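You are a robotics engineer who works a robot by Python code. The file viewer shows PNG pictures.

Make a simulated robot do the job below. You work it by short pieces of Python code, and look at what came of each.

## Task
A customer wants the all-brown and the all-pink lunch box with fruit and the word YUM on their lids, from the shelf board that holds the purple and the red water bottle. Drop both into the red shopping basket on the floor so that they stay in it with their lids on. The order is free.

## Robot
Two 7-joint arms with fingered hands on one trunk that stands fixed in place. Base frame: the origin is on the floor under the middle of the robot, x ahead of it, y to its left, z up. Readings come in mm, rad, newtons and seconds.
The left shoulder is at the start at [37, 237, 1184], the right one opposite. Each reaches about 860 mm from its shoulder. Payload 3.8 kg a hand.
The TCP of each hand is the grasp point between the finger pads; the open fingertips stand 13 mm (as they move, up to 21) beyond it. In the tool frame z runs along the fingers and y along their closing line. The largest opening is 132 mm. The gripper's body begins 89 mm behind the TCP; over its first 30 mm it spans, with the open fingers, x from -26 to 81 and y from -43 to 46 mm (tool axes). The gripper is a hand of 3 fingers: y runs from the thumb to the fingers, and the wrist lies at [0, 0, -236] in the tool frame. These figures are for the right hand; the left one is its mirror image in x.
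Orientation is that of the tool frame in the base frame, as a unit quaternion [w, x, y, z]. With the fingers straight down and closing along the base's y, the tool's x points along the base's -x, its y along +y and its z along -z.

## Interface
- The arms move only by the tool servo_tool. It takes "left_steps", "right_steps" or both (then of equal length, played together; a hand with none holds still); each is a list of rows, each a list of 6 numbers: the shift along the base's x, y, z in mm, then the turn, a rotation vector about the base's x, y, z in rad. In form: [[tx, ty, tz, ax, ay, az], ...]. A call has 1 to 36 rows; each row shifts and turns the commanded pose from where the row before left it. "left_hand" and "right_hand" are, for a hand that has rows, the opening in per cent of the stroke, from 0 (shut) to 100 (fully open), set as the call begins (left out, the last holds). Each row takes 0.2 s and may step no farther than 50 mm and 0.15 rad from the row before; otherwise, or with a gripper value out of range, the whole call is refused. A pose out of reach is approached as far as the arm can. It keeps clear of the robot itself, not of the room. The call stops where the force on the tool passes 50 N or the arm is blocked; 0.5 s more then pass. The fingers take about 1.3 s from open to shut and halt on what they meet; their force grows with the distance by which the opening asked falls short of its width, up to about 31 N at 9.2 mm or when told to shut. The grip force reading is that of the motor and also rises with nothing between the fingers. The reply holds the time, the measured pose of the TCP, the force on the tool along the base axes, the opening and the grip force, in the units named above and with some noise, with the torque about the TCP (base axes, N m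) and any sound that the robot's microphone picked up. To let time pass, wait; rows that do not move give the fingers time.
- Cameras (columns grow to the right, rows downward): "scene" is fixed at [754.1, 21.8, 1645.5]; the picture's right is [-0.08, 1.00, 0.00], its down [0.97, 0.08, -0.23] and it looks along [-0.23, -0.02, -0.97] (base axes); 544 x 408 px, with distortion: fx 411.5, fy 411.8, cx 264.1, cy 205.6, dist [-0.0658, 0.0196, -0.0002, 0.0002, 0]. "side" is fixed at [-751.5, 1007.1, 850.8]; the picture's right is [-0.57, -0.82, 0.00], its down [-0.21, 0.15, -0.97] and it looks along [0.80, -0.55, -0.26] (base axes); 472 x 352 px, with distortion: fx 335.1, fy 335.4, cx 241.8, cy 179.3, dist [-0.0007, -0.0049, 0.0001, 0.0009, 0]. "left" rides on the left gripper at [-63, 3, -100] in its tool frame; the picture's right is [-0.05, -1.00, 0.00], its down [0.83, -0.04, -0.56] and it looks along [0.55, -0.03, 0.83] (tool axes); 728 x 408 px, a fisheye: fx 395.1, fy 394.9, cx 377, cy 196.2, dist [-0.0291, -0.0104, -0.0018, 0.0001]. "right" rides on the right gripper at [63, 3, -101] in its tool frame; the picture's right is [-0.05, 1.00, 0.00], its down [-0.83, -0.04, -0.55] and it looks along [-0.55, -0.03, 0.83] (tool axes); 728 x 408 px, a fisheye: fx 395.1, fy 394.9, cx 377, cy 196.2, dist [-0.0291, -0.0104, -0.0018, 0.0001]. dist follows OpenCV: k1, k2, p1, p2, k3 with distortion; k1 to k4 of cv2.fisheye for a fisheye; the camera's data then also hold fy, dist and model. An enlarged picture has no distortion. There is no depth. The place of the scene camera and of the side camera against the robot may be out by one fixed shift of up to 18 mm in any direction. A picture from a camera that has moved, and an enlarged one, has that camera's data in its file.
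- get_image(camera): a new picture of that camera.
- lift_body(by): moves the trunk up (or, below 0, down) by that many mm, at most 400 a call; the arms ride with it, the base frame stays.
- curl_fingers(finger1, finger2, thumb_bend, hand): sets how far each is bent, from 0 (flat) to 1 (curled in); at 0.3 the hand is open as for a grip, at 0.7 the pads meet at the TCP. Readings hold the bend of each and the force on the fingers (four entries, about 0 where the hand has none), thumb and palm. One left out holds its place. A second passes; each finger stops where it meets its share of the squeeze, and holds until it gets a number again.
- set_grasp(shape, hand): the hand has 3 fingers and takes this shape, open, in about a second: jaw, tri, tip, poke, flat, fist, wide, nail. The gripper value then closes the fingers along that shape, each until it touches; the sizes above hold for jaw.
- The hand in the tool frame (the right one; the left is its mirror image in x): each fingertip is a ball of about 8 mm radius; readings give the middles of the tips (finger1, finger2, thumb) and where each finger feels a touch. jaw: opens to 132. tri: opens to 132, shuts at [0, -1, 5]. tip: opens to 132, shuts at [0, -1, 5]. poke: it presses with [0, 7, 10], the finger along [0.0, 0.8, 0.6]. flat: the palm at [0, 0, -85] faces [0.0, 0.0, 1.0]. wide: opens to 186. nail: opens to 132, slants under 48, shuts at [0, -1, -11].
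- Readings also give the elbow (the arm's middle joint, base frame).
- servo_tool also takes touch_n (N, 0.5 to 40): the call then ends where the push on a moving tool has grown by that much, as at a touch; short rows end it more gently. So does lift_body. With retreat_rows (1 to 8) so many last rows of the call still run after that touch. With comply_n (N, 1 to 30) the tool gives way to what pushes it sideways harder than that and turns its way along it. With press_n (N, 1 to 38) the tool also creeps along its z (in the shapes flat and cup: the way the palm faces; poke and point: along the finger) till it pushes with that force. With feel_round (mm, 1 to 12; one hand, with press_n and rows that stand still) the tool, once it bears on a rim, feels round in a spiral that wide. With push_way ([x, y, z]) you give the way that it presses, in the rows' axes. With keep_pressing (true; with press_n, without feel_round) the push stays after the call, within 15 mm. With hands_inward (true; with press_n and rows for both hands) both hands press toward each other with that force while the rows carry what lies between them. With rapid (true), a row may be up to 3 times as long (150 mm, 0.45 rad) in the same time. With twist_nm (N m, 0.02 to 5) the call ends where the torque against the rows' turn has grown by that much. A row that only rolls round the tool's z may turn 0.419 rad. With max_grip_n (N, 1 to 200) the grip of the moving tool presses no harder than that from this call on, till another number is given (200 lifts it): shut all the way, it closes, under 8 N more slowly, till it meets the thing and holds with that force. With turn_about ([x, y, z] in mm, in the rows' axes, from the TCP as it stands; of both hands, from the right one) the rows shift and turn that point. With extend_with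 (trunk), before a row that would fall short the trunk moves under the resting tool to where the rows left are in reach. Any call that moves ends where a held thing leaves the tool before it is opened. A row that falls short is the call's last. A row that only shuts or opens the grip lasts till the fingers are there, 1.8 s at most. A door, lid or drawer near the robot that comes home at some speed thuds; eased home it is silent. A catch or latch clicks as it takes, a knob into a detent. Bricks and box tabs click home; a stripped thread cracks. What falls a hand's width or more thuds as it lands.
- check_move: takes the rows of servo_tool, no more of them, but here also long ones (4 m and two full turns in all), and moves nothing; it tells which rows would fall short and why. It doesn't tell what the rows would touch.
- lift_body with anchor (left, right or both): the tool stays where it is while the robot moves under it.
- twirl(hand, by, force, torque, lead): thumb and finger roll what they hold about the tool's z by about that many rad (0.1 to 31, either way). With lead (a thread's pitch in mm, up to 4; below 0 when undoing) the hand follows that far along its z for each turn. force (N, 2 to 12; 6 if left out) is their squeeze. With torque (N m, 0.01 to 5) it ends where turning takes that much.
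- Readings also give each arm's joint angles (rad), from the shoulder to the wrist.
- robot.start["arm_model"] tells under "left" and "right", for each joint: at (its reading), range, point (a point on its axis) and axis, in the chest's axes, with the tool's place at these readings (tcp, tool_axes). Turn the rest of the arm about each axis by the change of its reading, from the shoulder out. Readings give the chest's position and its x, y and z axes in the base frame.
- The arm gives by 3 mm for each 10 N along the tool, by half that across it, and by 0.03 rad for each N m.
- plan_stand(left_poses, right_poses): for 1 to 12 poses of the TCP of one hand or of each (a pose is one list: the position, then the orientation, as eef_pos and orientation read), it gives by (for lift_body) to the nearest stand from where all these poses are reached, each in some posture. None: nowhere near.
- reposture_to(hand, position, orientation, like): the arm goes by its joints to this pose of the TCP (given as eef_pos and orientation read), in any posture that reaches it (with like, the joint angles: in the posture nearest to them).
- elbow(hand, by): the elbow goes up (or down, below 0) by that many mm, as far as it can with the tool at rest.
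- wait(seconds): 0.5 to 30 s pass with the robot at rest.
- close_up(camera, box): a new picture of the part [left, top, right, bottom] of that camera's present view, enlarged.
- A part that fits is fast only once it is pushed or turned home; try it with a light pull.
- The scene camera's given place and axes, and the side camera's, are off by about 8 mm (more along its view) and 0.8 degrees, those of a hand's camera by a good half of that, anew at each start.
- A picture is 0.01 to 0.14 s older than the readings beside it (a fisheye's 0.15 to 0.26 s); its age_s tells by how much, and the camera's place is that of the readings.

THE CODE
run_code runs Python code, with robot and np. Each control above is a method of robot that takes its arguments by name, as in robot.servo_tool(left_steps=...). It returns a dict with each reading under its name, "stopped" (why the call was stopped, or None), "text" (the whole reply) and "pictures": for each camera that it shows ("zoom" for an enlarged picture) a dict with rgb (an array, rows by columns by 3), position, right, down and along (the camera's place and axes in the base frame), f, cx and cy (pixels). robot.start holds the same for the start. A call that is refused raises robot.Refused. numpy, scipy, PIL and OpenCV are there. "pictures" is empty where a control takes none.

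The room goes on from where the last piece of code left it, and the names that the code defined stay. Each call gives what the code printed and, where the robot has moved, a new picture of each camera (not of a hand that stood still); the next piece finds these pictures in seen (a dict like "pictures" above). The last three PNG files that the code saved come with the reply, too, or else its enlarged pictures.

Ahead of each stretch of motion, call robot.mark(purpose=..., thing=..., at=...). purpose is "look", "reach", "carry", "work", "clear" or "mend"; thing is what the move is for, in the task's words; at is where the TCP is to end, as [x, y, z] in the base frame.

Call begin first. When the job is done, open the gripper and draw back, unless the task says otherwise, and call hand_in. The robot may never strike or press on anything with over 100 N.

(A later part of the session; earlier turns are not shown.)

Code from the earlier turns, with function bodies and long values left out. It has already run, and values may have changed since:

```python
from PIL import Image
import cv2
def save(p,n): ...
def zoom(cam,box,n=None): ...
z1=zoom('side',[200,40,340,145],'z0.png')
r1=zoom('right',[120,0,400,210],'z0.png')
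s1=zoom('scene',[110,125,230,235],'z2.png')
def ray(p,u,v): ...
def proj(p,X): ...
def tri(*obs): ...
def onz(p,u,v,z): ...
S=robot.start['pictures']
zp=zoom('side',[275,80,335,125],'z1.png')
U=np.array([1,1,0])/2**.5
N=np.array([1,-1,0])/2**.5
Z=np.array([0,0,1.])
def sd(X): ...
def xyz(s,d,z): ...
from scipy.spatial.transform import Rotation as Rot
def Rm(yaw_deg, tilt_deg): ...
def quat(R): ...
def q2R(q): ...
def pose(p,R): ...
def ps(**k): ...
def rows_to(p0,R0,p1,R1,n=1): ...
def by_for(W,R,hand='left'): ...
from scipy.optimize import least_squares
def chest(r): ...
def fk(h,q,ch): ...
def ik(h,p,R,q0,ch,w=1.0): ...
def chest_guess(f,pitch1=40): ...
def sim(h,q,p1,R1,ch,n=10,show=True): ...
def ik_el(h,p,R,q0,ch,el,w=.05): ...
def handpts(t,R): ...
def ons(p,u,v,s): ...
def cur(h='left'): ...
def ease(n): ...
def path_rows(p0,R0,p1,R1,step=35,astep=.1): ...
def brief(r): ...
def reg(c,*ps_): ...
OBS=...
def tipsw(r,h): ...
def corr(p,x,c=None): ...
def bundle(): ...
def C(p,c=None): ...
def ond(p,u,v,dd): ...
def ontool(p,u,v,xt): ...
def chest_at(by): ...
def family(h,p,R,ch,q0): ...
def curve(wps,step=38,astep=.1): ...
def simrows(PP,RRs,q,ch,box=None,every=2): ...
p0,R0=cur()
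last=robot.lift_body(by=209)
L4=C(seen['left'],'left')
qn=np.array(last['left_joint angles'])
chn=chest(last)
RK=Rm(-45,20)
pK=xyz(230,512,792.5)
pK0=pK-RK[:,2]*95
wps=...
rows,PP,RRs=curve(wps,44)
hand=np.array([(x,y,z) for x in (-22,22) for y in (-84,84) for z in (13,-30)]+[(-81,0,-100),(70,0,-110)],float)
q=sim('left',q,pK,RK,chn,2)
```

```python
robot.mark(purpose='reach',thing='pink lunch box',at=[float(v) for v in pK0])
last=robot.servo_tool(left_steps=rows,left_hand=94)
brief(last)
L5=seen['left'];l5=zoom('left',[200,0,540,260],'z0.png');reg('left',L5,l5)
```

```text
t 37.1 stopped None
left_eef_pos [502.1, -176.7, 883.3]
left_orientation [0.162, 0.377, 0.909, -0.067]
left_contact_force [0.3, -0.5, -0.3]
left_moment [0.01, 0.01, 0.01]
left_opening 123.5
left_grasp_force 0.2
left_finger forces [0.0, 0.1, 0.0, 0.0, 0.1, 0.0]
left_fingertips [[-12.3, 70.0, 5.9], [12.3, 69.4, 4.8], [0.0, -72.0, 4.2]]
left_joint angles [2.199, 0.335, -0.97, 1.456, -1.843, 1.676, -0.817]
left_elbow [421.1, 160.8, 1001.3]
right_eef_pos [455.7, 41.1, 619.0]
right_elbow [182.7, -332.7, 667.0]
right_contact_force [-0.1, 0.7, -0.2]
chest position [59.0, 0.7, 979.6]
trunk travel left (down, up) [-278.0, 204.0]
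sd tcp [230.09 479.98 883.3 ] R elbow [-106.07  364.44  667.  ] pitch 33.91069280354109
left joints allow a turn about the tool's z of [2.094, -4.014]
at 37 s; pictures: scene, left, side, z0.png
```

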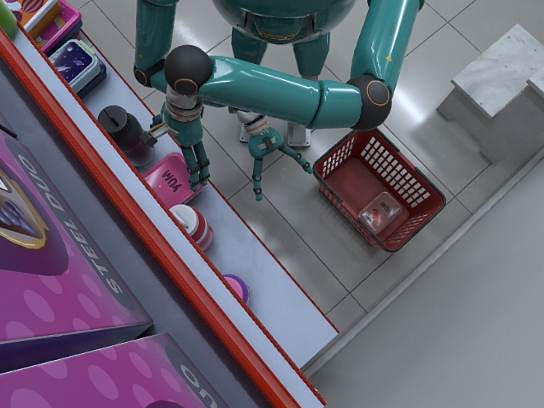

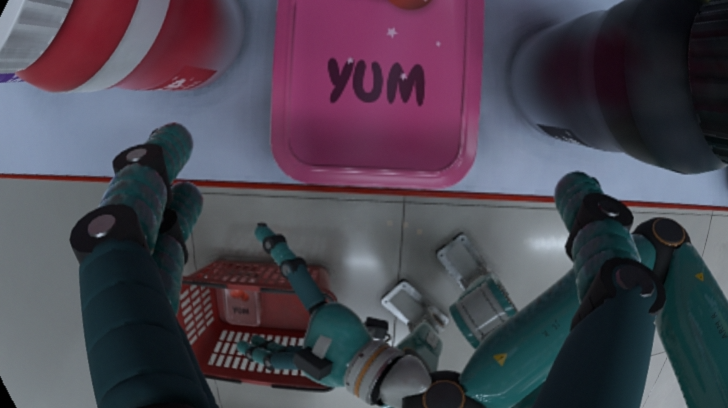

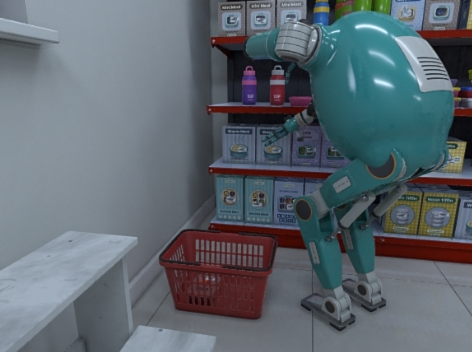

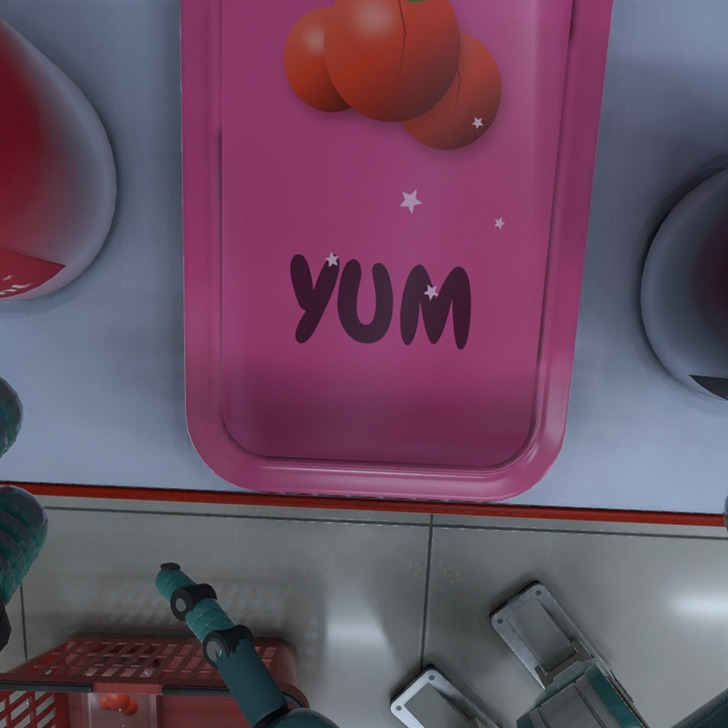

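```python
for n,uv in zip(['p1','p2','p3','p4'],[(431,292),(332,260),(410,201),(499,223)]): OBS[n].append((l5,*uv))
XC=bundle()
c5=C(l5)
print(np.array([sd(onz(c5,*uv,802)) for uv in [(186,420),(180,0),(566,435),(613,0),(265,492),(480,501)]]))
print('red',np.array([sd(onz(c5,*uv,766)) for uv in [(116,185),(95,258),(40,295)]]))
print('black',np.array([sd(onz(c5,*uv,766)) for uv in [(642,295),(660,360),(715,398)]]))
```

```text
cost 16.95546856376405 max 2.2341557186771293
right [3.33 4.2  6.7 ] [-0.01 -0.28  0.09]
left [ 1.64 -1.58 -5.4 ] [ 0.04 -0.04  0.17]
scene [ 0.36 14.99 -3.11] [ 0.16 -0.5   0.06]
side [-0.29 -0.04  0.29] [-0.19 -0.52 -0.42]
A [620.88 481.94 811.17] [0.83 0.95 1.47]
B [641.59 492.17 810.77] [0.84 0.98 1.55]
C [641.47 485.65 810.98] [0.84 0.98 1.53]
D [611.13 535.32 811.75] [0.86 0.94 1.63]
E [613.72 545.93 811.46] [0.88 0.95 1.68]
F [618.08 559.87 811.97] [0.98 0.99 1.79]
G [651.58 587.61 812.88] [1.46 1.03 2.14]
p1 [216.58 520.4  807.87] [0.94 1.19 3.42]
p2 [243.16 527.19 806.8 ] [1.03 1.06 3.12]
p3 [223.5  542.63 807.58] [1.05 1.29 3.47]
p4 [199.98 538.3  808.12] [0.96 1.5  3.74]
corner [698.39 450.7  760.27] [0.94 1.1  1.54]
screw [682.69 449.03 741.06] [0.96 1.12 1.46]
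chip1 [659.77 451.15 747.29] [2.31 1.42 1.45]
chip2 [677.32 450.86 749.08] [2.35 1.47 1.49]
h1 [454.58  92.34 231.49] [2.45 2.2  3.85]
h2 [539.32  92.09 233.29] [2.39 2.13 3.83]
h3 [ 453.05 -197.48  231.78] [2.94 2.54 4.06]
h4 [ 537.38 -197.72  229.88] [2.86 2.53 4.06]
[[283.49 482.89 802.  ]
 [283.01 587.25 802.  ]
 [174.97 483.37 802.  ]
 [174.85 592.89 802.  ]
 [261.02 462.99 802.  ]
 [198.19 462.96 802.  ]]
red [[312.86 550.42 766.  ]
 [320.36 528.65 766.  ]
 [338.38 516.59 766.  ]]
black [[144.9  525.62 766.  ]
 [136.19 505.41 766.  ]
 [115.91 493.85 766.  ]]
at 37 s; pictures: none, as the robot has not moved
```

```python
pK=xyz(229.2,510,794.5)
robot.mark(purpose='reach',thing='pink lunch box',at=[float(v) for v in pK])
pm=pK-RK[:,2]*32
last=robot.servo_tool(left_steps=path_rows(*cur(),pm,RK,25))
print(last['stopped'],sd(last['left_eef_pos']),sd(pm),last['left_contact_force'])
if last['stopped'] is None:
    last=robot.servo_tool(left_steps=rows_to(pm,RK,pK,RK,3),touch_n=3)
brief(last);print(sd(pK))
zoom('side',[270,60,335,120],'z0.png');
```

```text
None [230.59 497.87 824.3 ] [229.2  499.06 824.57] [0.6, -0.2, 0.8]
t 40.1 stopped None
left_eef_pos [522.0, -196.7, 793.9]
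left_orientation [0.163, 0.377, 0.909, -0.067]
left_contact_force [-0.4, 0.4, -0.3]
left_moment [0.01, 0.0, 0.02]
left_opening 123.5
left_grasp_force 0.0
left_finger forces [0.0, 0.1, 0.1, 0.1, 0.0, 0.0]
left_fingertips [[-12.3, 70.0, 5.9], [12.3, 69.4, 4.8], [0.0, -72.0, 4.2]]
left_joint angles [2.086, 0.272, -1.084, 1.37, -1.957, 1.518, -0.862]
left_elbow [420.4, 150.4, 956.3]
right_eef_pos [455.7, 41.1, 619.0]
right_elbow [182.7, -332.7, 667.0]
right_contact_force [-0.3, 0.0, -0.4]
chest position [58.9, 0.6, 979.6]
trunk travel left (down, up) [-278.0, 204.0]
sd tcp [230.02 508.2  793.9 ] R elbow [-106.07  364.44  667.  ] pitch 33.91069280354109
left joints allow a turn about the tool's z of [2.094, -4.363]
[229.2 510.  794.5]
at 40 s; pictures: scene, left, side, z0.png
```

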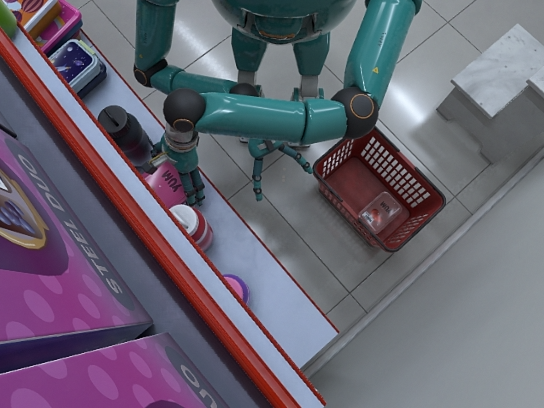

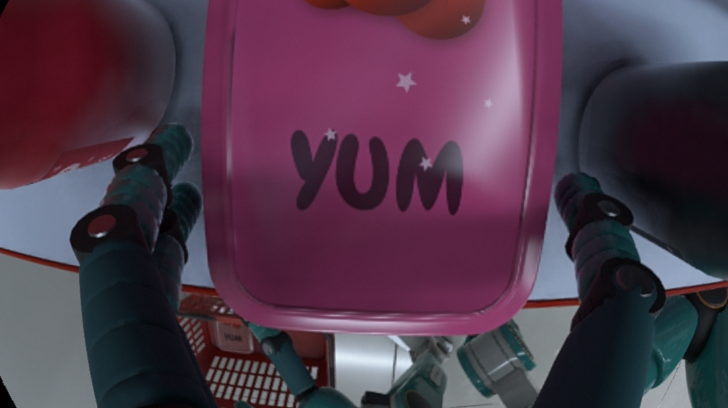

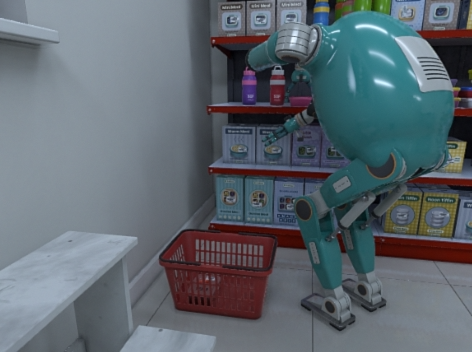

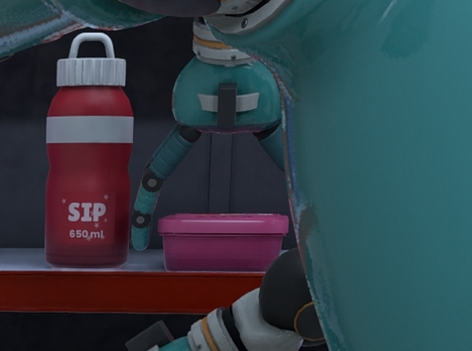

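```python
last=robot.servo_tool(left_steps=[[0]*6],left_hand=0,max_grip_n=28)
print(last['stopped'],last['left_opening'],last['left_finger forces'],last['left_fingertips'],last.get('left_touch'))
pg2,Rg2=cur()
boxK=np.array([(xyz(s,d,z)-pg2)@Rg2 for s in (175,284) for d in (462,638) for z in (761,808)])
if last['stopped'] is None and 92<last['left_opening']<112:
    pl=pg2+32*Z-22*N
    robot.mark(purpose='carry',thing='pink lunch box',at=[float(v) for v in pl])
    rows=[[0,0,4,0,0,0]]+[list(map(float,np.r_[-a*N+b*Z,0,0,0])) for a,b in ((2,9),(8,11),(12,8))]
    last=robot.servo_tool(left_steps=rows)
brief(last)
zoom('side',[270,60,335,120],'z0.png');
```

```text
None 102.0 [10.5, 10.1, 0.1, 0.0, 21.4, 0.0] [[-11.8, 59.5, 4.5], [12.2, 56.0, 5.3], [-0.6, -59.1, 3.7]] [[-12.5, 54.4, 4.0], [11.4, 53.9, -4.1], [-0.6, -54.0, 0.1]]
t 43.1 stopped None
left_eef_pos [506.0, -181.4, 827.6]
left_orientation [0.159, 0.376, 0.91, -0.066]
left_contact_force [-0.5, -0.2, -0.9]
left_moment [0.02, 0.03, 0.02]
left_opening 94.2
left_grasp_force 27.7
left_finger forces [16.9, 15.5, 0.1, 0.0, 32.3, 0.0]
left_fingertips [[-12.3, 55.9, 5.3], [11.9, 55.1, 4.8], [0.4, -56.7, 4.7]]
left_joint angles [2.121, 0.323, -1.044, 1.466, -1.902, 1.593, -0.813]
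left_elbow [421.4, 165.4, 973.1]
right_eef_pos [455.7, 40.9, 618.9]
right_elbow [182.7, -332.7, 667.0]
right_contact_force [-0.8, 0.0, -0.3]
chest position [59.0, 0.5, 979.6]
trunk travel left (down, up) [-278.0, 204.0]
sd tcp [229.53 486.07 827.6 ] R elbow [-106.07  364.44  667.  ] pitch 33.917596952896965
left_touch [[-11.7, 55.1, -5.0], [11.9, 50.2, 5.1], [0.5, -53.1, -6.6]]
left joints allow a turn about the tool's z of [2.094, -4.014]
heard pop
at 43 s; pictures: scene, left, side, z0.png
```

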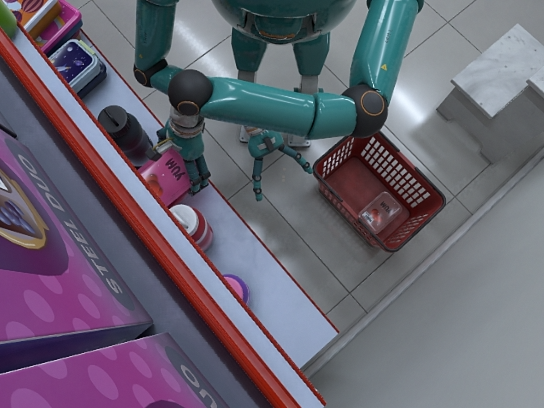

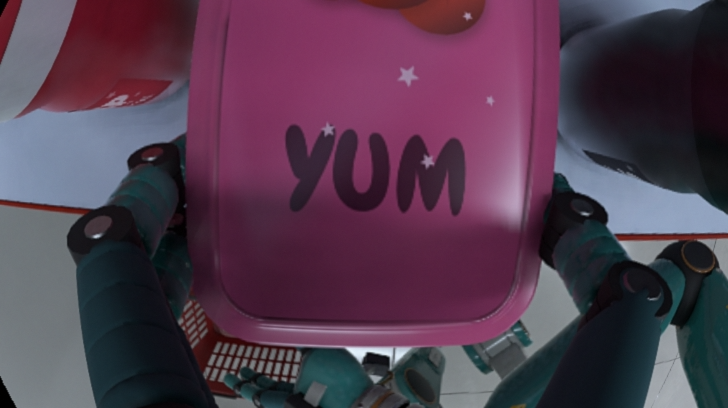

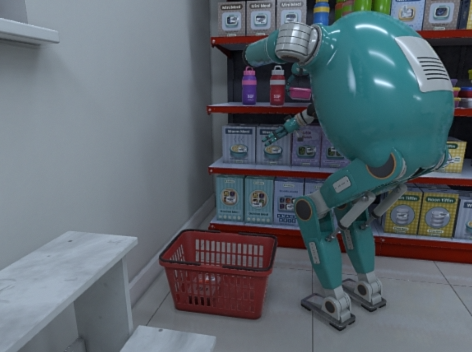

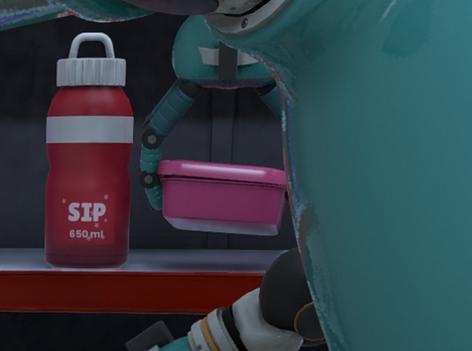

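```python
print(last['text'])
L6=seen['left'];SC6=seen['scene'];stPop=last
a1=zoom('side',[284,78,320,106],'z0.png')
a2=zoom('scene',[130,135,215,215],'z1.png')
a3=zoom('left',[150,200,400,408],'z2.png')
```

```text
time: 43.1
left_eef_pos: [506.0, -181.4, 827.6]
left_orientation: [0.159, 0.376, 0.91, -0.066]
left_contact_force: [-0.5, -0.2, -0.9]
left_moment: [0.02, 0.03, 0.02]
left_opening: 94.2
left_grasp_force: 27.7
left_shape: jaw
left_bend: [0.41, 0.42, 0.42]
left_finger forces: [16.9, 15.5, 0.1, 0.0, 32.3, 0.0]
left_fingertips: [[-12.3, 55.9, 5.3], [11.9, 55.1, 4.8], [0.4, -56.7, 4.7]]
left_touch: [[-11.7, 55.1, -5.0], [11.9, 50.2, 5.1], [0.5, -53.1, -6.6]]
left_joint angles: [2.121, 0.323, -1.044, 1.466, -1.902, 1.593, -0.813]
left_elbow: [421.4, 165.4, 973.1]
right_eef_pos: [455.7, 40.9, 618.9]
right_orientation: [0.441, -0.268, 0.845, 0.139]
right_contact_force: [-0.8, 0.0, -0.3]
right_moment: [-0.01, -0.02, 0.0]
right_opening: 131.8
right_grasp_force: 0.0
right_shape: jaw
right_bend: [0.3, 0.3, 0.3]
right_finger forces: [0.0, 0.0, 0.0, 0.0, 0.0, 0.0]
right_fingertips: [[11.5, 73.9, 4.7], [-12.2, 73.7, 5.2], [-0.5, -75.0, 4.1]]
right_joint angles: [0.791, 0.473, -0.826, 2.18, -0.094, -1.138, -0.949]
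right_elbow: [182.7, -332.7, 667.0]
left joints allow a turn about the tool's z of: [2.094, -4.014]
trunk travel left (down, up): [-278.0, 204.0]
chest position: [59.0, 0.5, 979.6]
chest axes: [[0.8299, 0.0001, -0.558], [0.0, 1.0, 0.0002], [0.558, -0.0001, 0.8299]]
heard: pop
at 43 s; pictures: z0.png, z1.png, z2.png
```

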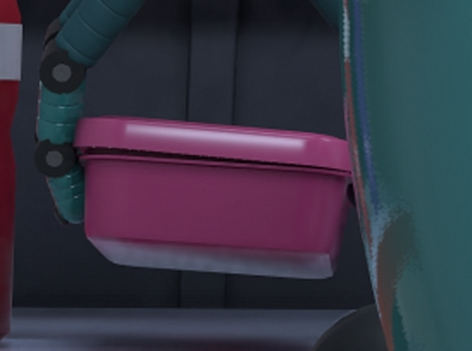

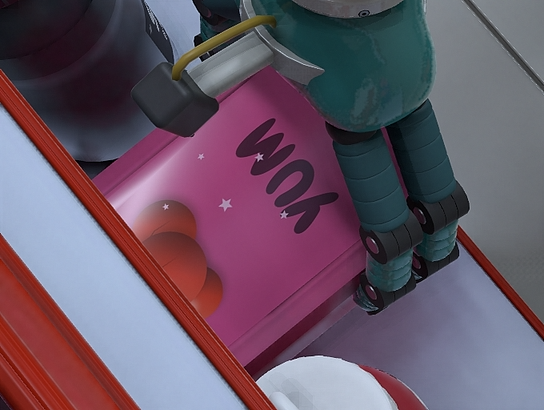

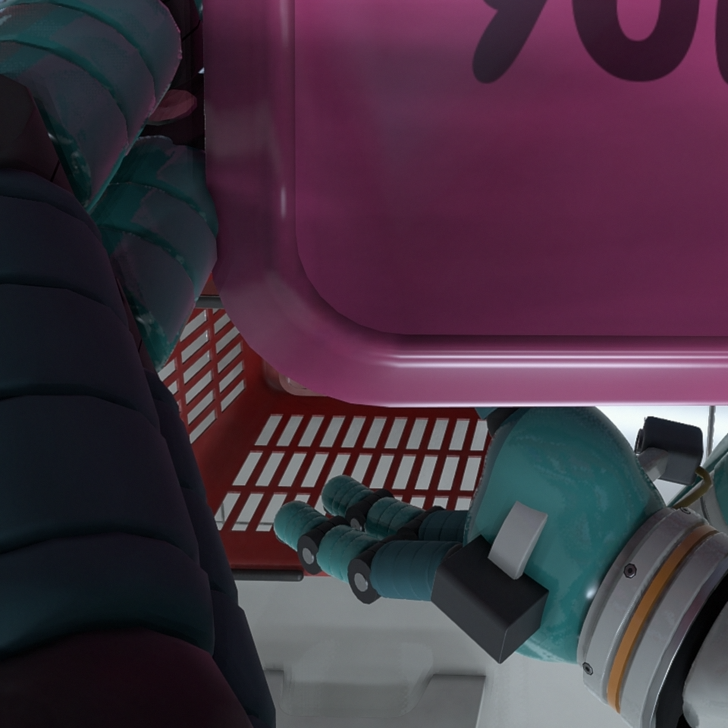

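```python
ca=C(a1,'side')
Bf=np.array([ond(ca,*uv,452) for uv in [(100,239),(322,255)]]);Bb=np.array([ond(ca,*uv,603) for uv in [(118,265),(325,278)]])
print('front bottom',sd(Bf),'back bottom',sd(Bb))
print('lid skirt',np.array([sd(ond(ca,*uv,442)) for uv in [(125,154),(300,168)]]),'flange',np.array([sd(ond(ca,*uv,444)) for uv in [(125,160),(300,171)]]))
print('board',sd(ond(ca,150,306,760)))
c6=C(L6,'left');c2=C(a2,'scene')
for a,b in [((428,161),(259,157)),((328,129),(284,215)),((407,75),(225,205)),((490,100),(201,156)),((468,16),(166,207))]: 
    X,e=tri((c6,*a),(c2,*b));print(sd(X),e)
```

```text
front bottom [[269.65 452.   809.02]
 [184.65 452.   803.85]] back bottom [[269.53 603.   794.69]
 [183.2  603.   790.3 ]]
lid skirt [[260.98 442.   841.05]
 [194.68 442.   836.29]] flange [[260.98 444.   838.81]
 [194.63 444.   835.16]]
board [261.66 760.   771.73]
[216.19 499.62 846.47] [0.42 0.42]
[242.25 506.75 846.04] [0.41 0.41]
[222.22 522.04 842.44] [0.64 0.64]
[198.84 517.06 841.71] [0.52 0.52]
[204.64 541.25 835.82] [0.32 0.32]
at 43 s; pictures: none, as the robot has not moved
```

```python
p0,R0=cur()
Rl=Rot.from_rotvec(N*np.radians(-3.3)).as_matrix()@Rm(-45,25)
pd=xyz(229.5,488,795)
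robot.mark(purpose='mend',thing='pink lunch box: set back down to reseat its lid',at=[float(v) for v in xyz(229.5,488,786)])
last=robot.servo_tool(left_steps=rows_to(p0,R0,pd,Rl,4),touch_n=4)
print(last['stopped'],sd(last['left_eef_pos']),last['left_contact_force'],last.get('heard'))
if last['stopped'] is None and last['left_eef_pos'][2]<797:
    last=robot.servo_tool(left_steps=[[0,0,-2,0,0,0]]*7,touch_n=2.5)
brief(last)
a1=zoom('side',[284,82,320,110],'z0.png')
```

```text
None [230.02 488.4  794.7 ] [0.5, 0.7, -0.1] None
t 46.4 stopped stopped in row 5 (left hand): the force on the tool changed by as much as was asked; the commanded pose now lies on the row's line, as far along as the tool got
left_eef_pos [507.6, -181.1, 789.1]
left_orientation [0.185, 0.368, 0.904, -0.11]
left_contact_force [-0.2, -0.6, 0.1]
left_moment [-0.03, 0.13, -0.01]
left_opening 93.6
left_grasp_force 27.9
left_finger forces [16.9, 15.6, 0.0, 0.0, 32.3, 0.0]
left_fingertips [[-12.3, 55.9, 5.3], [11.9, 55.1, 4.8], [0.4, -56.7, 4.7]]
left_joint angles [2.005, 0.372, -1.068, 1.571, -1.998, 1.464, -0.773]
left_elbow [426.7, 184.7, 938.5]
right_eef_pos [455.7, 41.1, 619.0]
right_elbow [182.7, -332.7, 667.0]
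right_contact_force [-0.1, -0.6, -0.1]
chest position [58.9, 0.6, 979.6]
trunk travel left (down, up) [-276.0, 206.0]
sd tcp [230.87 486.98 789.1 ] R elbow [-106.07  364.44  667.  ] pitch 33.91069280354109
left_touch [[-11.7, 54.4, -5.2], [11.7, 50.3, 4.7], [-0.1, -52.4, -6.3]]
left joints allow a turn about the tool's z of [2.269, -4.363]
stopped in row 5 (left hand) the force on the tool changed by as much as was asked; the commanded pose now lies on the row's line, as far along as the tool got
at 46 s; pictures: scene, left, side, z0.png
```

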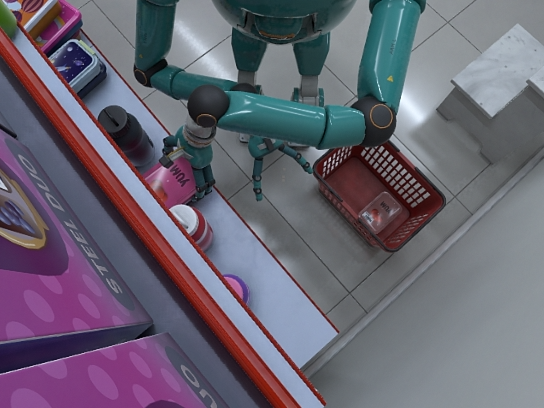

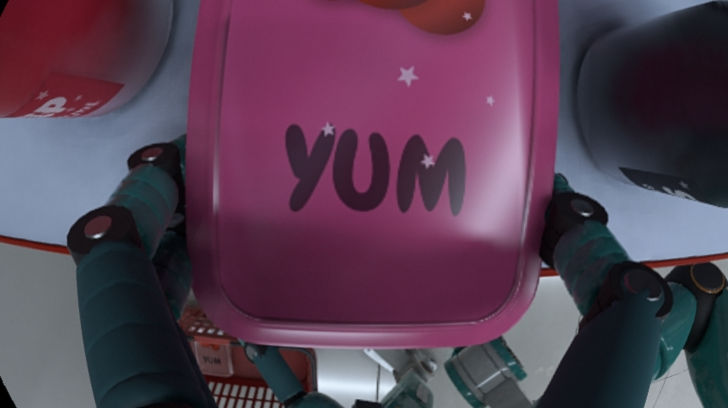

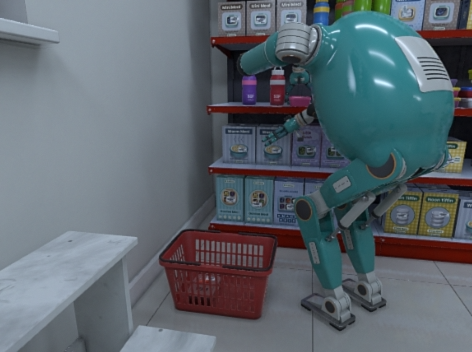

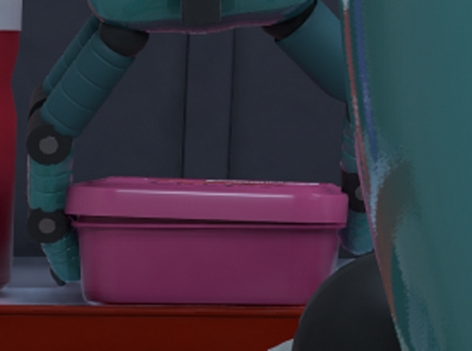

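```python
last=robot.servo_tool(left_steps=[[0]*6],left_hand=94)
brief(last)
a1=zoom('side',[284,82,320,110],'z0.png')
a2=zoom('scene',[130,135,215,215],'z1.png')
```

```text
t 47.8 stopped None
left_eef_pos [507.6, -181.2, 789.0]
left_orientation [0.187, 0.369, 0.904, -0.107]
left_contact_force [0.4, 0.4, -0.3]
left_moment [-0.04, 0.02, 0.03]
left_opening 123.2
left_grasp_force 0.1
left_finger forces [0.0, 0.0, 0.1, 0.0, 0.0, 0.0]
left_fingertips [[-11.7, 71.4, 4.8], [12.6, 70.8, 4.3], [0.8, -70.7, 3.7]]
left_joint angles [2.005, 0.372, -1.07, 1.573, -2.0, 1.463, -0.771]
left_elbow [426.7, 184.7, 938.5]
right_eef_pos [455.7, 41.1, 619.0]
right_elbow [182.7, -332.7, 667.0]
right_contact_force [0.2, 0.2, -0.3]
chest position [58.9, 0.6, 979.6]
trunk travel left (down, up) [-276.0, 206.0]
sd tcp [230.8  487.06 789.  ] R elbow [-106.07  364.44  667.  ] pitch 33.91069280354109
left_mean force [0.01, 0.27, 0.02]
right_mean force [-0.09, -0.19, 0.07]
left joints allow a turn about the tool's z of [2.269, -4.363]
heard snap
at 48 s; pictures: scene, left, side, z0.png, z1.png
```

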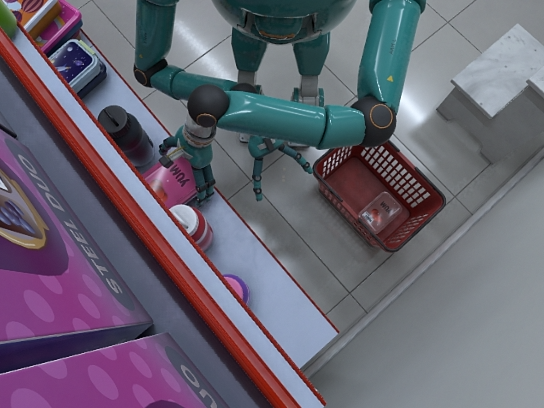

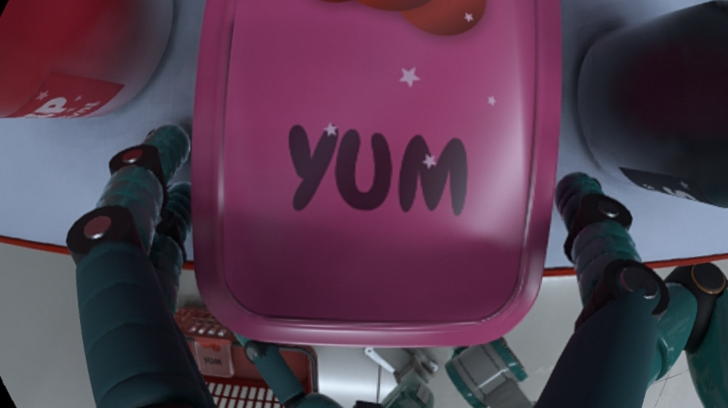

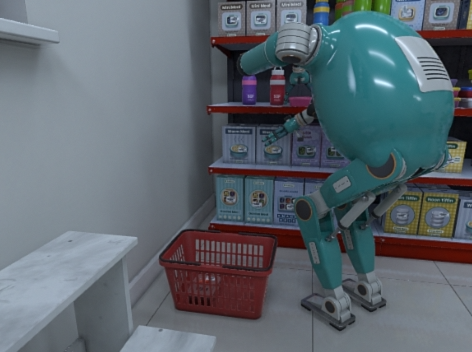

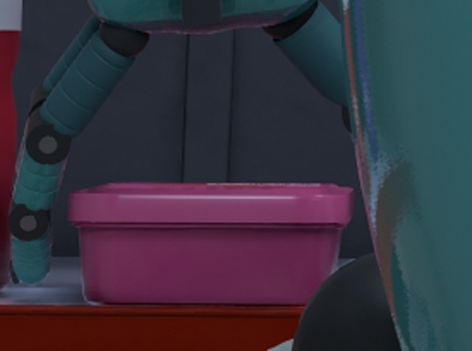

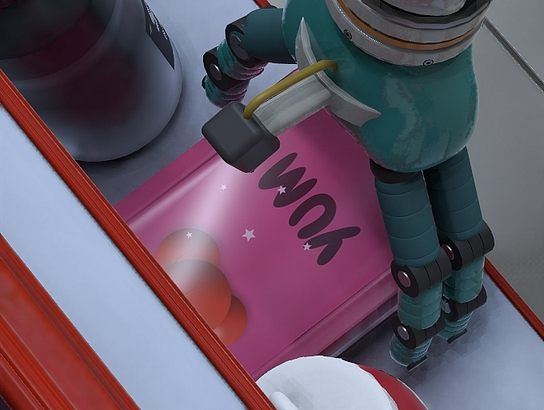

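```python
def rectify(p,dd,s0=165,s1=295,z0=750,z1_=820,k=6):
    ss,zs=np.meshgrid(np.linspace(s1,s0,(s1-s0)*k),np.linspace(z1_,z0,(z1_-z0)*k))
    X=ss.reshape(-1,1)*U+dd*N+zs.reshape(-1,1)*Z
    uv=proj(p,X).astype(np.float32)
    return cv2.remap(p['rgb'],uv[:,0].reshape(ss.shape),uv[:,1].reshape(ss.shape),cv2.INTER_CUBIC)
A=rectify(C(zp),463);B=rectify(C(a1,'side'),441)
Image.fromarray(np.hstack([A[:,:390],B[:,:390]])).save('z0.png')
for I in (A,B):
    pr=I[:,220:380,0].astype(float).mean(1);z=np.linspace(820,750,len(pr));g=np.gradient(pr)
    from scipy.signal import find_peaks
    print('dark lines',z[find_peaks(-pr,prominence=8)[0]],'edges',z[find_peaks(abs(g),height=1.5,distance=8)[0]])
c7=C(seen['left'],'left');c2=C(a2,'scene');ck=C(l5)
prev=np.array([onz(ck,*uv,807.5) for uv in [(431,292),(332,260),(410,201),(499,223),(477,122)]])
now=[(429,161),(331,129),(409,76),(491,100),(469,17)]
for z in (804,806,808,810):
    X=np.array([onz(c7,*uv,z) for uv in now]);print(z,np.linalg.norm(X[1]-X[4]),np.linalg.norm(prev[1]-prev[4]),sd(X-prev).mean(0))
print(np.array([sd(onz(c7,*uv,802)) for uv in [(193,240),(203,10),(546,250),(562,10),(280,341),(450,346)]]))
```

```text
dark lines [807.14 795.78 793.1  765.87 760.53] edges [811.65 809.14 806.47 804.46 796.28 793.94 790.26 772.39 766.54 765.04 762.03 760.02]
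dark lines [809.47 796.78 794.61 766.21 761.86] edges [811.81 810.31 807.47 806.13 797.11 795.27 766.71 764.53 763.2  761.36]
804 50.691377063814805 49.70571574170214 [ -0.21 -20.75  -3.5 ]
806 49.73131436491029 49.70571574170214 [  0.2  -20.98  -1.5 ]
808 48.771251666005725 49.70571574170214 [  0.62 -21.2    0.5 ]
810 47.81118896710115 49.70571574170214 [  1.04 -21.42   2.5 ]
[[284.44 473.93 802.  ]
 [283.46 541.94 802.  ]
 [175.63 472.91 802.  ]
 [173.74 550.58 802.  ]
 [258.71 442.17 802.  ]
 [204.7  440.48 802.  ]]
at 48 s; pictures: z0.png
```

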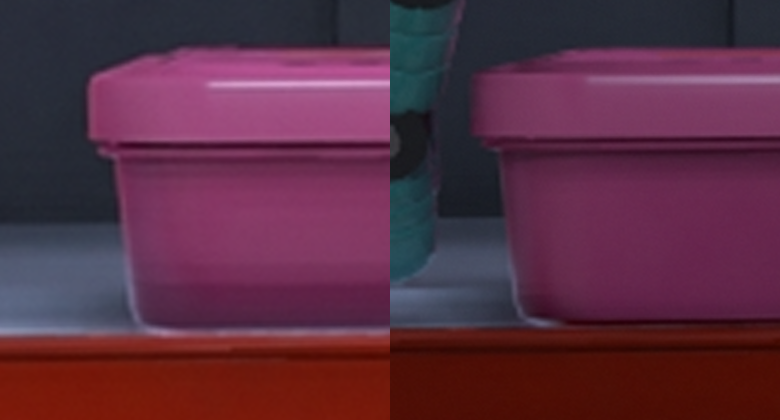

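```python
RK=Rm(-45.8,20);pK=xyz(229.3,511,796.5)
robot.mark(purpose='mend',thing='pink lunch box: gentler grip nearer its middle',at=[float(v) for v in pK])
last=robot.servo_tool(left_steps=rows_to(*cur(),pK,RK,3),touch_n=3)
print(last['stopped'],sd(last['left_eef_pos']),last['left_contact_force'],last.get('heard'))
if last['stopped'] is None:
    last=robot.servo_tool(left_steps=[[0]*6]*3,left_hand=0,max_grip_n=9)
brief(last)
a1=zoom('side',[284,82,320,110],'z0.png')
```

```text
None [227.9  513.01 798.3 ] [-0.1, 0.1, 0.4] None
t 50.9 stopped None
left_eef_pos [523.8, -201.4, 798.4]
left_orientation [0.165, 0.381, 0.907, -0.069]
left_contact_force [-0.1, -0.2, 0.1]
left_moment [-0.03, 0.03, -0.03]
left_opening 101.3
left_grasp_force 9.3
left_finger forces [4.3, 4.1, 0.0, 0.1, 8.5, 0.0]
left_fingertips [[-12.3, 58.1, 5.5], [12.7, 56.7, 5.0], [0.5, -62.0, 4.6]]
left_joint angles [2.098, 0.267, -1.086, 1.351, -1.946, 1.51, -0.876]
left_elbow [419.6, 146.9, 960.2]
right_eef_pos [455.7, 41.0, 619.0]
right_elbow [182.7, -332.7, 667.0]
right_contact_force [0.7, -0.3, 0.7]
chest position [58.9, 0.6, 979.6]
trunk travel left (down, up) [-276.0, 206.0]
sd tcp [227.97 512.79 798.4 ] R elbow [-106.07  364.44  667.  ] pitch 33.91069280354109
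left_mean force [-0.24, -0.23, -0.19]
left_touch [[-12.1, 52.0, 4.9], [11.1, 52.3, 1.0], [0.6, -55.8, -0.2]]
right_mean force [0.02, 0.35, 0.01]
left joints allow a turn about the tool's z of [2.094, -4.363]
at 51 s; pictures: scene, left, side, z0.png
```

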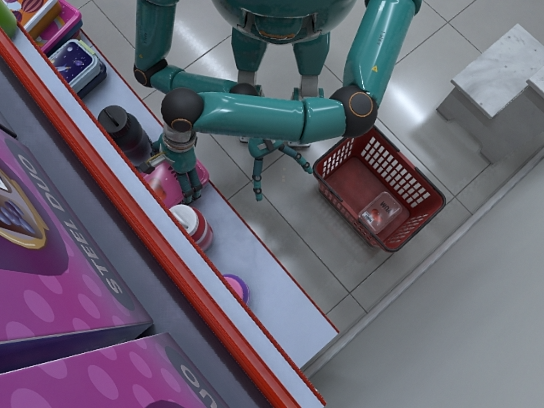

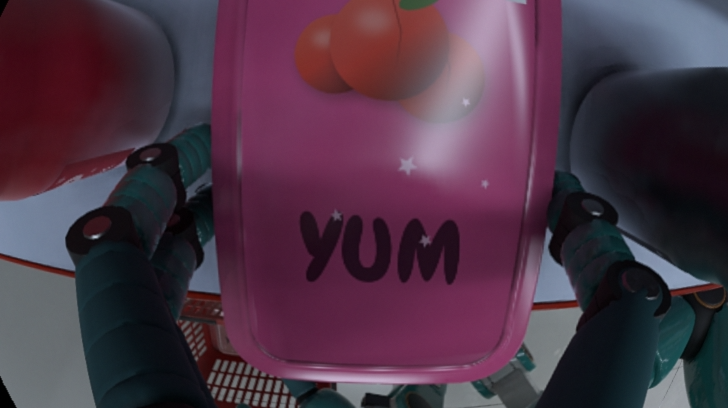

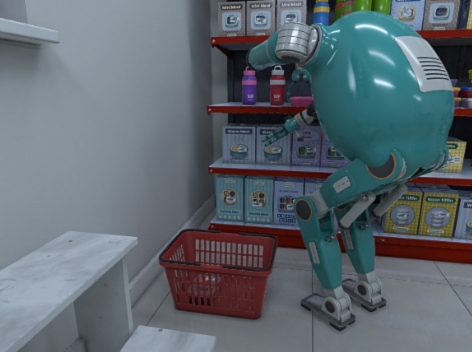

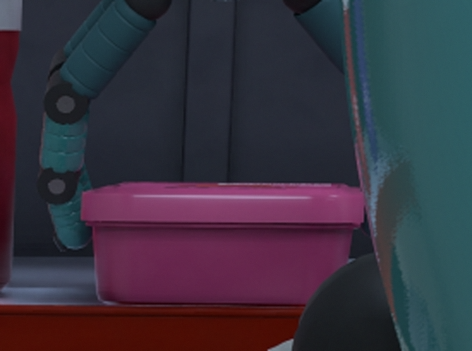

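```python
pg2,Rg2=cur()
boxK=np.array([(xyz(s,d,z)-pg2)@Rg2 for s in (171,281) for d in (441,618) for z in (761,807)])
pl=pg2+28*Z-12*N
robot.mark(purpose='carry',thing='pink lunch box',at=[float(v) for v in pl])
rows=[[0,0,4,0,0,0]]+[list(map(float,np.r_[-a*N+b*Z,0,0,0])) for a,b in ((1,8),(4,9),(7,7))]
last=robot.servo_tool(left_steps=rows)
brief(last)
a1=zoom('side',[284,78,320,106],'z0.png')
```

```text
t 52.0 stopped None
left_eef_pos [515.1, -191.6, 824.9]
left_orientation [0.165, 0.381, 0.907, -0.068]
left_contact_force [-0.1, 0.3, 0.2]
left_moment [-0.01, 0.02, 0.02]
left_opening 101.2
left_grasp_force 9.1
left_finger forces [4.7, 4.1, 0.0, 0.0, 9.1, 0.0]
left_fingertips [[-12.3, 58.1, 5.5], [12.7, 56.7, 5.0], [0.5, -62.0, 4.6]]
left_joint angles [2.131, 0.298, -1.056, 1.407, -1.911, 1.559, -0.85]
left_elbow [420.3, 153.1, 976.3]
right_eef_pos [455.7, 41.1, 619.0]
right_elbow [182.7, -332.7, 667.0]
right_contact_force [0.3, 0.1, 0.6]
chest position [59.0, 0.6, 979.6]
trunk travel left (down, up) [-276.0, 206.0]
sd tcp [228.75 499.71 824.9 ] R elbow [-106.07  364.44  667.  ] pitch 33.91069280354109
left_touch [[-12.2, 52.0, 5.2], [10.4, 51.6, 0.7], [0.5, -56.1, -1.8]]
left joints allow a turn about the tool's z of [2.094, -4.189]
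at 52 s; pictures: scene, left, side, z0.png
```

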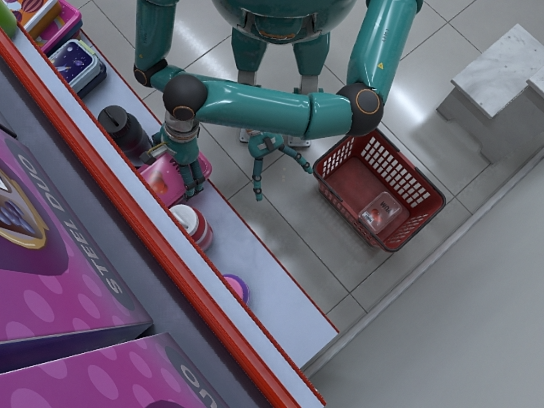

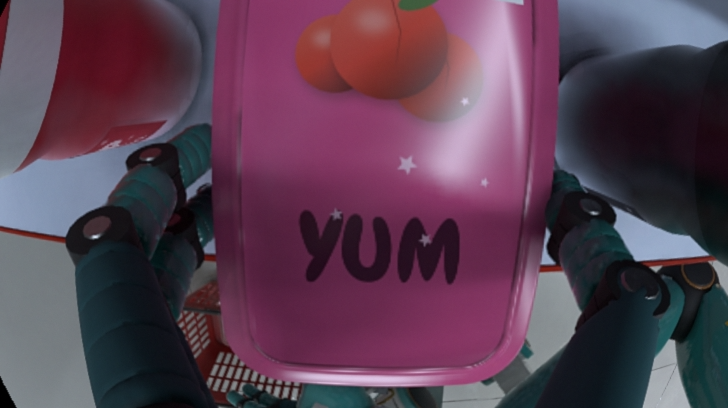

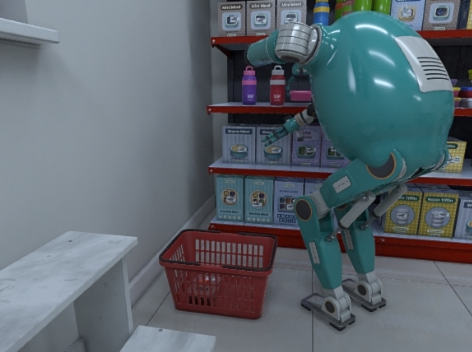

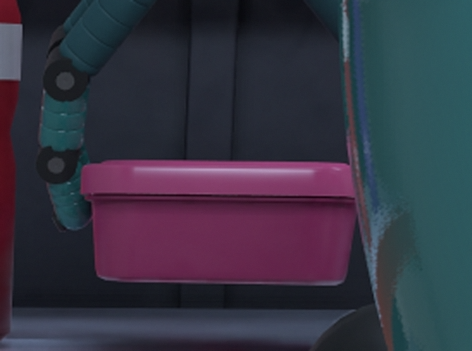

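```python
qn=np.array(last['left_joint angles']);chn=chest(last)
def chest_at(by):
    b=-by
    x=np.interp(b,[0,200,310,409],[-6,60.7,86.7,117.3]);pt=np.interp(b,[0,200,310,409],[10.5,34.3,40.75,46.2])
    return np.array([x,0,1173.8+by]),Rot.from_rotvec([0,np.radians(pt),0]).as_matrix()
Rc=Rm(-44,17)
wps=[cur(),(xyz(238,395,862),Rm(-45,21)),(xyz(370,300,845),Rm(-44,22)),(xyz(500,180,690),Rm(-43,21)),(xyz(485,40,470),Rm(-43,19)),(xyz(432,-45,345),Rm(-44,17)),(xyz(425,-58,300),Rc)]
rows,PP,RRs=curve(wps,38)
print(len(rows),np.abs(np.linalg.norm(np.array(rows)[:,:3],axis=1)).max())
q=simrows(PP,RRs,qn,chn,boxK)
for by in (-250,-300,-350,-400):
    q,e=ik('left',PP[-1]+Z*(by+194),RRs[-1],q,chest_at(by));print(by,q,e)
q,e=ik('left',xyz(425,-58,45),Rc,q,chest_at(-409));print(q,e,fk('left',q,chest_at(-409))[2][3])
pr,Rr=cur('right')
RH=np.array([pr+Rr@np.array(v) for v in [(0,74,5),(0,-75,5),(0,58,-50),(0,-58,-50),(0,0,-100),(63,0,-100),(-50,0,-110),(0,0,-170),(0,0,-236)]])
g=np.array([boxK.min(0)*0+ (boxK[0]*(1-a)+boxK[4]*a)+(boxK[2]-boxK[0])*b for a in (0,.5,1) for b in (0,.25,.5,.75,1)])
print('min dist to right hand',min(np.linalg.norm((PP[i]+g@RRs[i].T)[:,None]-RH[None],axis=2).min() for i in range(len(PP))))
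red=xyz(348,550,0)
print('min to red axis',min(np.linalg.norm((PP[i]+g@RRs[i].T)[:,:2]-red[:2],axis=1).min() for i in range(len(PP))))
print(robot.check_move(left_steps=rows)['text'])
```

```text
28 41.25397274287256
2 [223. 457. 844.] [ 2.12  0.38 -1.02  1.62 -1.88  1.63 -0.73] e0 dq0.13 el [426. 180. 979.] box dmax 563 zmin 806
4 [240. 393. 862.] [ 2.09  0.52 -0.96  1.89 -1.81  1.71 -0.61] e0 dq0.11 el [430. 229. 981.] box dmax 499 zmin 824
6 [299. 349. 857.] [ 1.99  0.73 -0.89  2.06 -1.77  1.71 -0.66] e0 dq0.11 el [423. 303. 969.] box dmax 456 zmin 819
8 [363. 306. 847.] [ 1.86  0.96 -0.81  2.17 -1.73  1.67 -0.78] e0 dq0.11 el [395. 380. 958.] box dmax 414 zmin 808
10 [412. 263. 820.] [ 1.69  1.16 -0.74  2.24 -1.71  1.57 -0.91] e0 dq0.10 el [352. 444. 948.] box dmax 371 zmin 781
12 [457. 221. 767.] [ 1.47  1.35 -0.71  2.27 -1.75  1.39 -1.08] e0 dq0.12 el [296. 496. 942.] box dmax 329 zmin 729
14 [492. 187. 706.] [ 1.26  1.47 -0.74  2.24 -1.82  1.18 -1.21] e0 dq0.10 el [254. 523. 942.] box dmax 295 zmin 668
16 [512. 157. 648.] [ 1.11  1.52 -0.78  2.19 -1.91  1.02 -1.29] e0 dq0.08 el [230. 534. 937.] box dmax 265 zmin 610
18 [511. 116. 583.] [ 0.94  1.53 -0.85  2.16 -2.04  0.85 -1.3 ] e0 dq0.08 el [207. 542. 927.] box dmax 224 zmin 545
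20 [498.  71. 518.] [ 0.78  1.5  -0.9   2.11 -2.23  0.71 -1.27] e0 dq0.10 el [184. 546. 906.] box dmax 179 zmin 478
22 [480.  31. 456.] [ 0.64  1.41 -0.93  2.02 -2.41  0.6  -1.25] e0 dq0.08 el [162. 544. 875.] box dmax 138 zmin 415
24 [453. -13. 399.] [ 0.5   1.31 -0.94  1.91 -2.59  0.52 -1.22] e0 dq0.09 el [132. 539. 843.] box dmax 94 zmin 357
26 [431. -48. 338.] [ 0.43  1.18 -0.97  1.73 -2.7   0.43 -1.25] e0 dq0.11 el [108. 523. 805.] box dmax 59 zmin 294
28 [425. -58. 300.] [ 0.44  1.09 -1.    1.58 -2.72  0.35 -1.28] e0 dq0.06 el [103. 507. 779.] box dmax 49 zmin 256
-250 [ 0.43  1.09 -0.95  1.6  -2.76  0.35 -1.27] 0.0008255395700867868
-300 [ 0.43  1.09 -0.9   1.61 -2.79  0.36 -1.26] 0.0006988081068697828
-350 [ 0.41  1.09 -0.85  1.63 -2.83  0.36 -1.25] 0.0008194192557481644
-400 [ 0.37  1.07 -0.77  1.65 -2.84  0.36 -1.29] 0.001957554839619369
[ 0.45  0.99 -0.83  1.46 -2.84  0.28 -1.32] 0.0021015891368144327 [113.82 488.47 536.48]
min dist to right hand 87.09531348313223
min to red axis 66.98174870149664
every row is in reach
left fingertips at the last pose, as now bent (base frame): [[310.0, 373.0, 299.0], [293.0, 389.0, 292.0], [218.0, 295.0, 297.0]]
at 52 s; pictures: scene, side
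```

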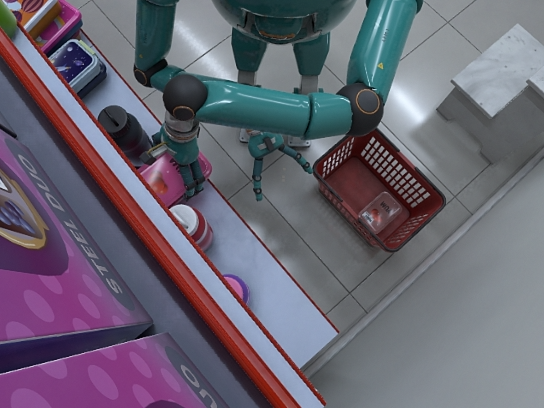

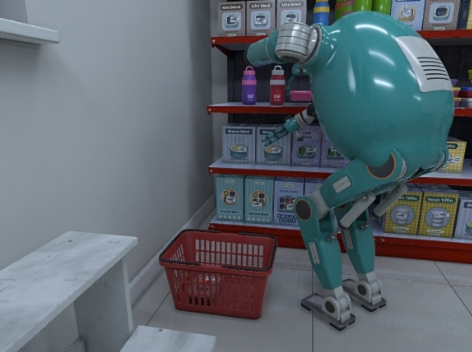

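```python
def family2(p,R,ch,q0):
    q=q0.copy()
    for q3 in (-1.2,-.9,-.6,-.3,0,.3):
        def f(q):
            t,Rt,P=fk('left',q,ch);return np.r_[t-p,300*Rot.from_matrix(Rt@R.T).as_rotvec(),100*(q[2]-q3)]
        s=least_squares(f,q);q=s.x
        print('  ',q,round(np.linalg.norm(s.fun)),fk('left',q,ch)[2][3].round())
for yaw,t in ((-44,17),(-44,13),(-52,15)):
    print(yaw,t,'above');family2(xyz(428,-58,280),Rm(yaw,t),chn,np.array([.44,1.09,-1,1.58,-2.72,.35,-1.28]))
    print(yaw,t,'final');family2(xyz(428,-58,45),Rm(yaw,t),chest_at(-400),np.array([.44,1.09,-1,1.58,-2.72,.35,-1.28]))
```

```text
-44 17 above
   [ 0.57  1.08 -1.2   1.48 -2.89  0.27 -1.01] 0 [132. 500. 773.]
   [ 0.4   1.   -0.9   1.47 -2.56  0.34 -1.53] 0 [ 89. 493. 759.]
   [ 0.26  0.86 -0.6   1.46 -2.4   0.47 -1.92] 0 [ 45. 473. 740.]
   [ 0.16  0.67 -0.3   1.46 -2.36  0.63 -2.24] 0 [  3. 434. 716.]
   [ 0.13  0.43  0.    1.46 -2.42  0.81 -2.53] 0 [-23. 376. 690.]
   [ 0.16  0.19  0.3   1.46 -2.53  0.97 -2.8 ] 0 [-26. 309. 667.]
-44 17 final
   [ 0.66  1.06 -1.2   1.41 -3.38  0.24 -0.55] 0 [166. 492. 549.]
   [ 0.5   0.98 -0.9   1.41 -2.87  0.24 -1.26] 0 [124. 485. 541.]
   [ 0.36  0.85 -0.6   1.4  -2.49  0.33 -1.86] 0 [ 79. 467. 528.]
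   [ 0.27  0.67 -0.3   1.39 -2.35  0.48 -2.28] 0 [ 37. 431. 511.]
   [ 0.24  0.45 -0.    1.39 -2.35  0.66 -2.6 ] 0 [  8. 377. 489.]
   [ 0.27  0.21  0.3   1.4  -2.43  0.83 -2.87] 0 [  2. 314. 469.]
-44 13 above
   [ 0.6   1.07 -1.2   1.5  -2.75  0.37 -1.13] 0 [138. 498. 772.]
   [ 0.43  0.99 -0.9   1.49 -2.56  0.45 -1.51] 0 [ 95. 491. 757.]
   [ 0.28  0.85 -0.6   1.49 -2.47  0.57 -1.85] 0 [ 50. 470. 737.]
   [ 0.18  0.66 -0.3   1.48 -2.46  0.72 -2.15] 0 [  8. 430. 712.]
   [ 0.15  0.41  0.    1.48 -2.53  0.88 -2.45] 0 [-19. 371. 685.]
   [ 0.18  0.16  0.3   1.48 -2.65  1.02 -2.73] 0 [-21. 301. 664.]
-44 13 final
   [ 0.69  1.06 -1.2   1.44 -3.09  0.32 -0.82] 0 [172. 490. 549.]
   [ 0.52  0.98 -0.9   1.44 -2.79  0.35 -1.32] 0 [129. 484. 539.]
   [ 0.38  0.85 -0.6   1.43 -2.57  0.44 -1.77] 0 [ 83. 465. 526.]
   [ 0.29  0.66 -0.3   1.43 -2.48  0.57 -2.15] 0 [ 41. 428. 507.]
   [ 0.25  0.43  0.    1.42 -2.49  0.73 -2.48] 0 [ 11. 372. 486.]
   [ 0.29  0.19  0.3   1.43 -2.57  0.88 -2.78] 0 [  5. 307. 466.]
-52 15 above
   [ 0.6   1.08 -1.2   1.47 -2.64  0.3  -1.37] 0 [138. 499. 774.]
   [ 0.43  1.   -0.9   1.47 -2.42  0.4  -1.78] 0 [ 96. 492. 759.]
   [ 0.29  0.87 -0.6   1.46 -2.34  0.53 -2.1 ] 0 [ 52. 473. 739.]
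   [ 0.19  0.68 -0.3   1.45 -2.35  0.7  -2.38] 0 [ 12. 435. 714.]
   [ 0.15  0.44 -0.    1.45 -2.43  0.87 -2.64] 0 [-15. 378. 687.]
   [ 0.19  0.19  0.3   1.45 -2.56  1.04 -2.91] 0 [-17. 311. 665.]
-52 15 final
   [ 0.69  1.07 -1.2   1.42 -3.07  0.24 -0.97] 0 [173. 492. 550.]
   [ 0.52  0.99 -0.9   1.41 -2.64  0.28 -1.6 ] 0 [130. 486. 541.]
   [ 0.39  0.86 -0.6   1.4  -2.4   0.4  -2.06] 0 [ 86. 468. 528.]
   [ 0.29  0.68 -0.3   1.4  -2.34  0.55 -2.41] 0 [ 44. 432. 509.]
   [ 0.26  0.45  0.    1.39 -2.38  0.72 -2.7 ] 0 [ 15. 379. 487.]
   [ 0.29  0.22  0.3   1.4  -2.48  0.89 -2.96] 0 [  8. 316. 466.]
at 52 s; pictures: none, as the robot has not moved
```

```python
M=np.stack([U,N,Z],1)
def curve2(wps,step):
    w2=[(sd(p),R) for p,R in wps];rows,PP,RRs=curve(w2,step)
    PP=PP@M.T
    rows=[list(map(float,np.r_[PP[i+1]-PP[i],rows[i][3:]])) for i in range(len(rows))]
    return rows,PP,RRs
Rc=Rm(-47,16)
wps=[cur(),(xyz(229,440,850),Rm(-45.8,20)),(xyz(245,380,862),Rm(-45.5,21)),(xyz(370,295,845),Rm(-45,22)),(xyz(495,175,690),Rm(-45,21)),(xyz(480,35,470),Rm(-46,18)),(xyz(432,-45,345),Rm(-47,16)),(xyz(427,-58,295),Rc)]
rows,PP,RRs=curve2(wps,38)
d1=min(np.linalg.norm((PP[i]+g@RRs[i].T)[:,None]-RH[None],axis=2).min() for i in range(len(PP)))
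d2=min(np.linalg.norm((PP[i]+g@RRs[i].T)[:,:2]-red[:2],axis=1).min() for i in range(len(PP)))
t=robot.check_move(left_steps=rows)['text'];print(len(rows),d1,d2,t)
assert d1>75 and d2>58 and t.startswith('every')
robot.mark(purpose='carry',thing='pink lunch box',at=[float(v) for v in PP[-1]])
last=robot.servo_tool(left_steps=rows)
brief(last)
zoom('side',[170,180,270,270],'z0.png');
```

```text
28 71.12635090629963 66.21000971446526 every row is in reach
left fingertips at the last pose, as now bent (base frame): [[313.0, 372.0, 293.0], [296.0, 388.0, 287.0], [217.0, 299.0, 291.0]]
Traceback (most recent call last):
  File "code45", line 14, in <module>
    assert d1>75 and d2>58 and t.startswith('every')
           ^^^^^^^^^^^^^^^^^^^^^^^^^^^^^^^^^^^^^^^^^
AssertionError
at 52 s; pictures: scene, side
```

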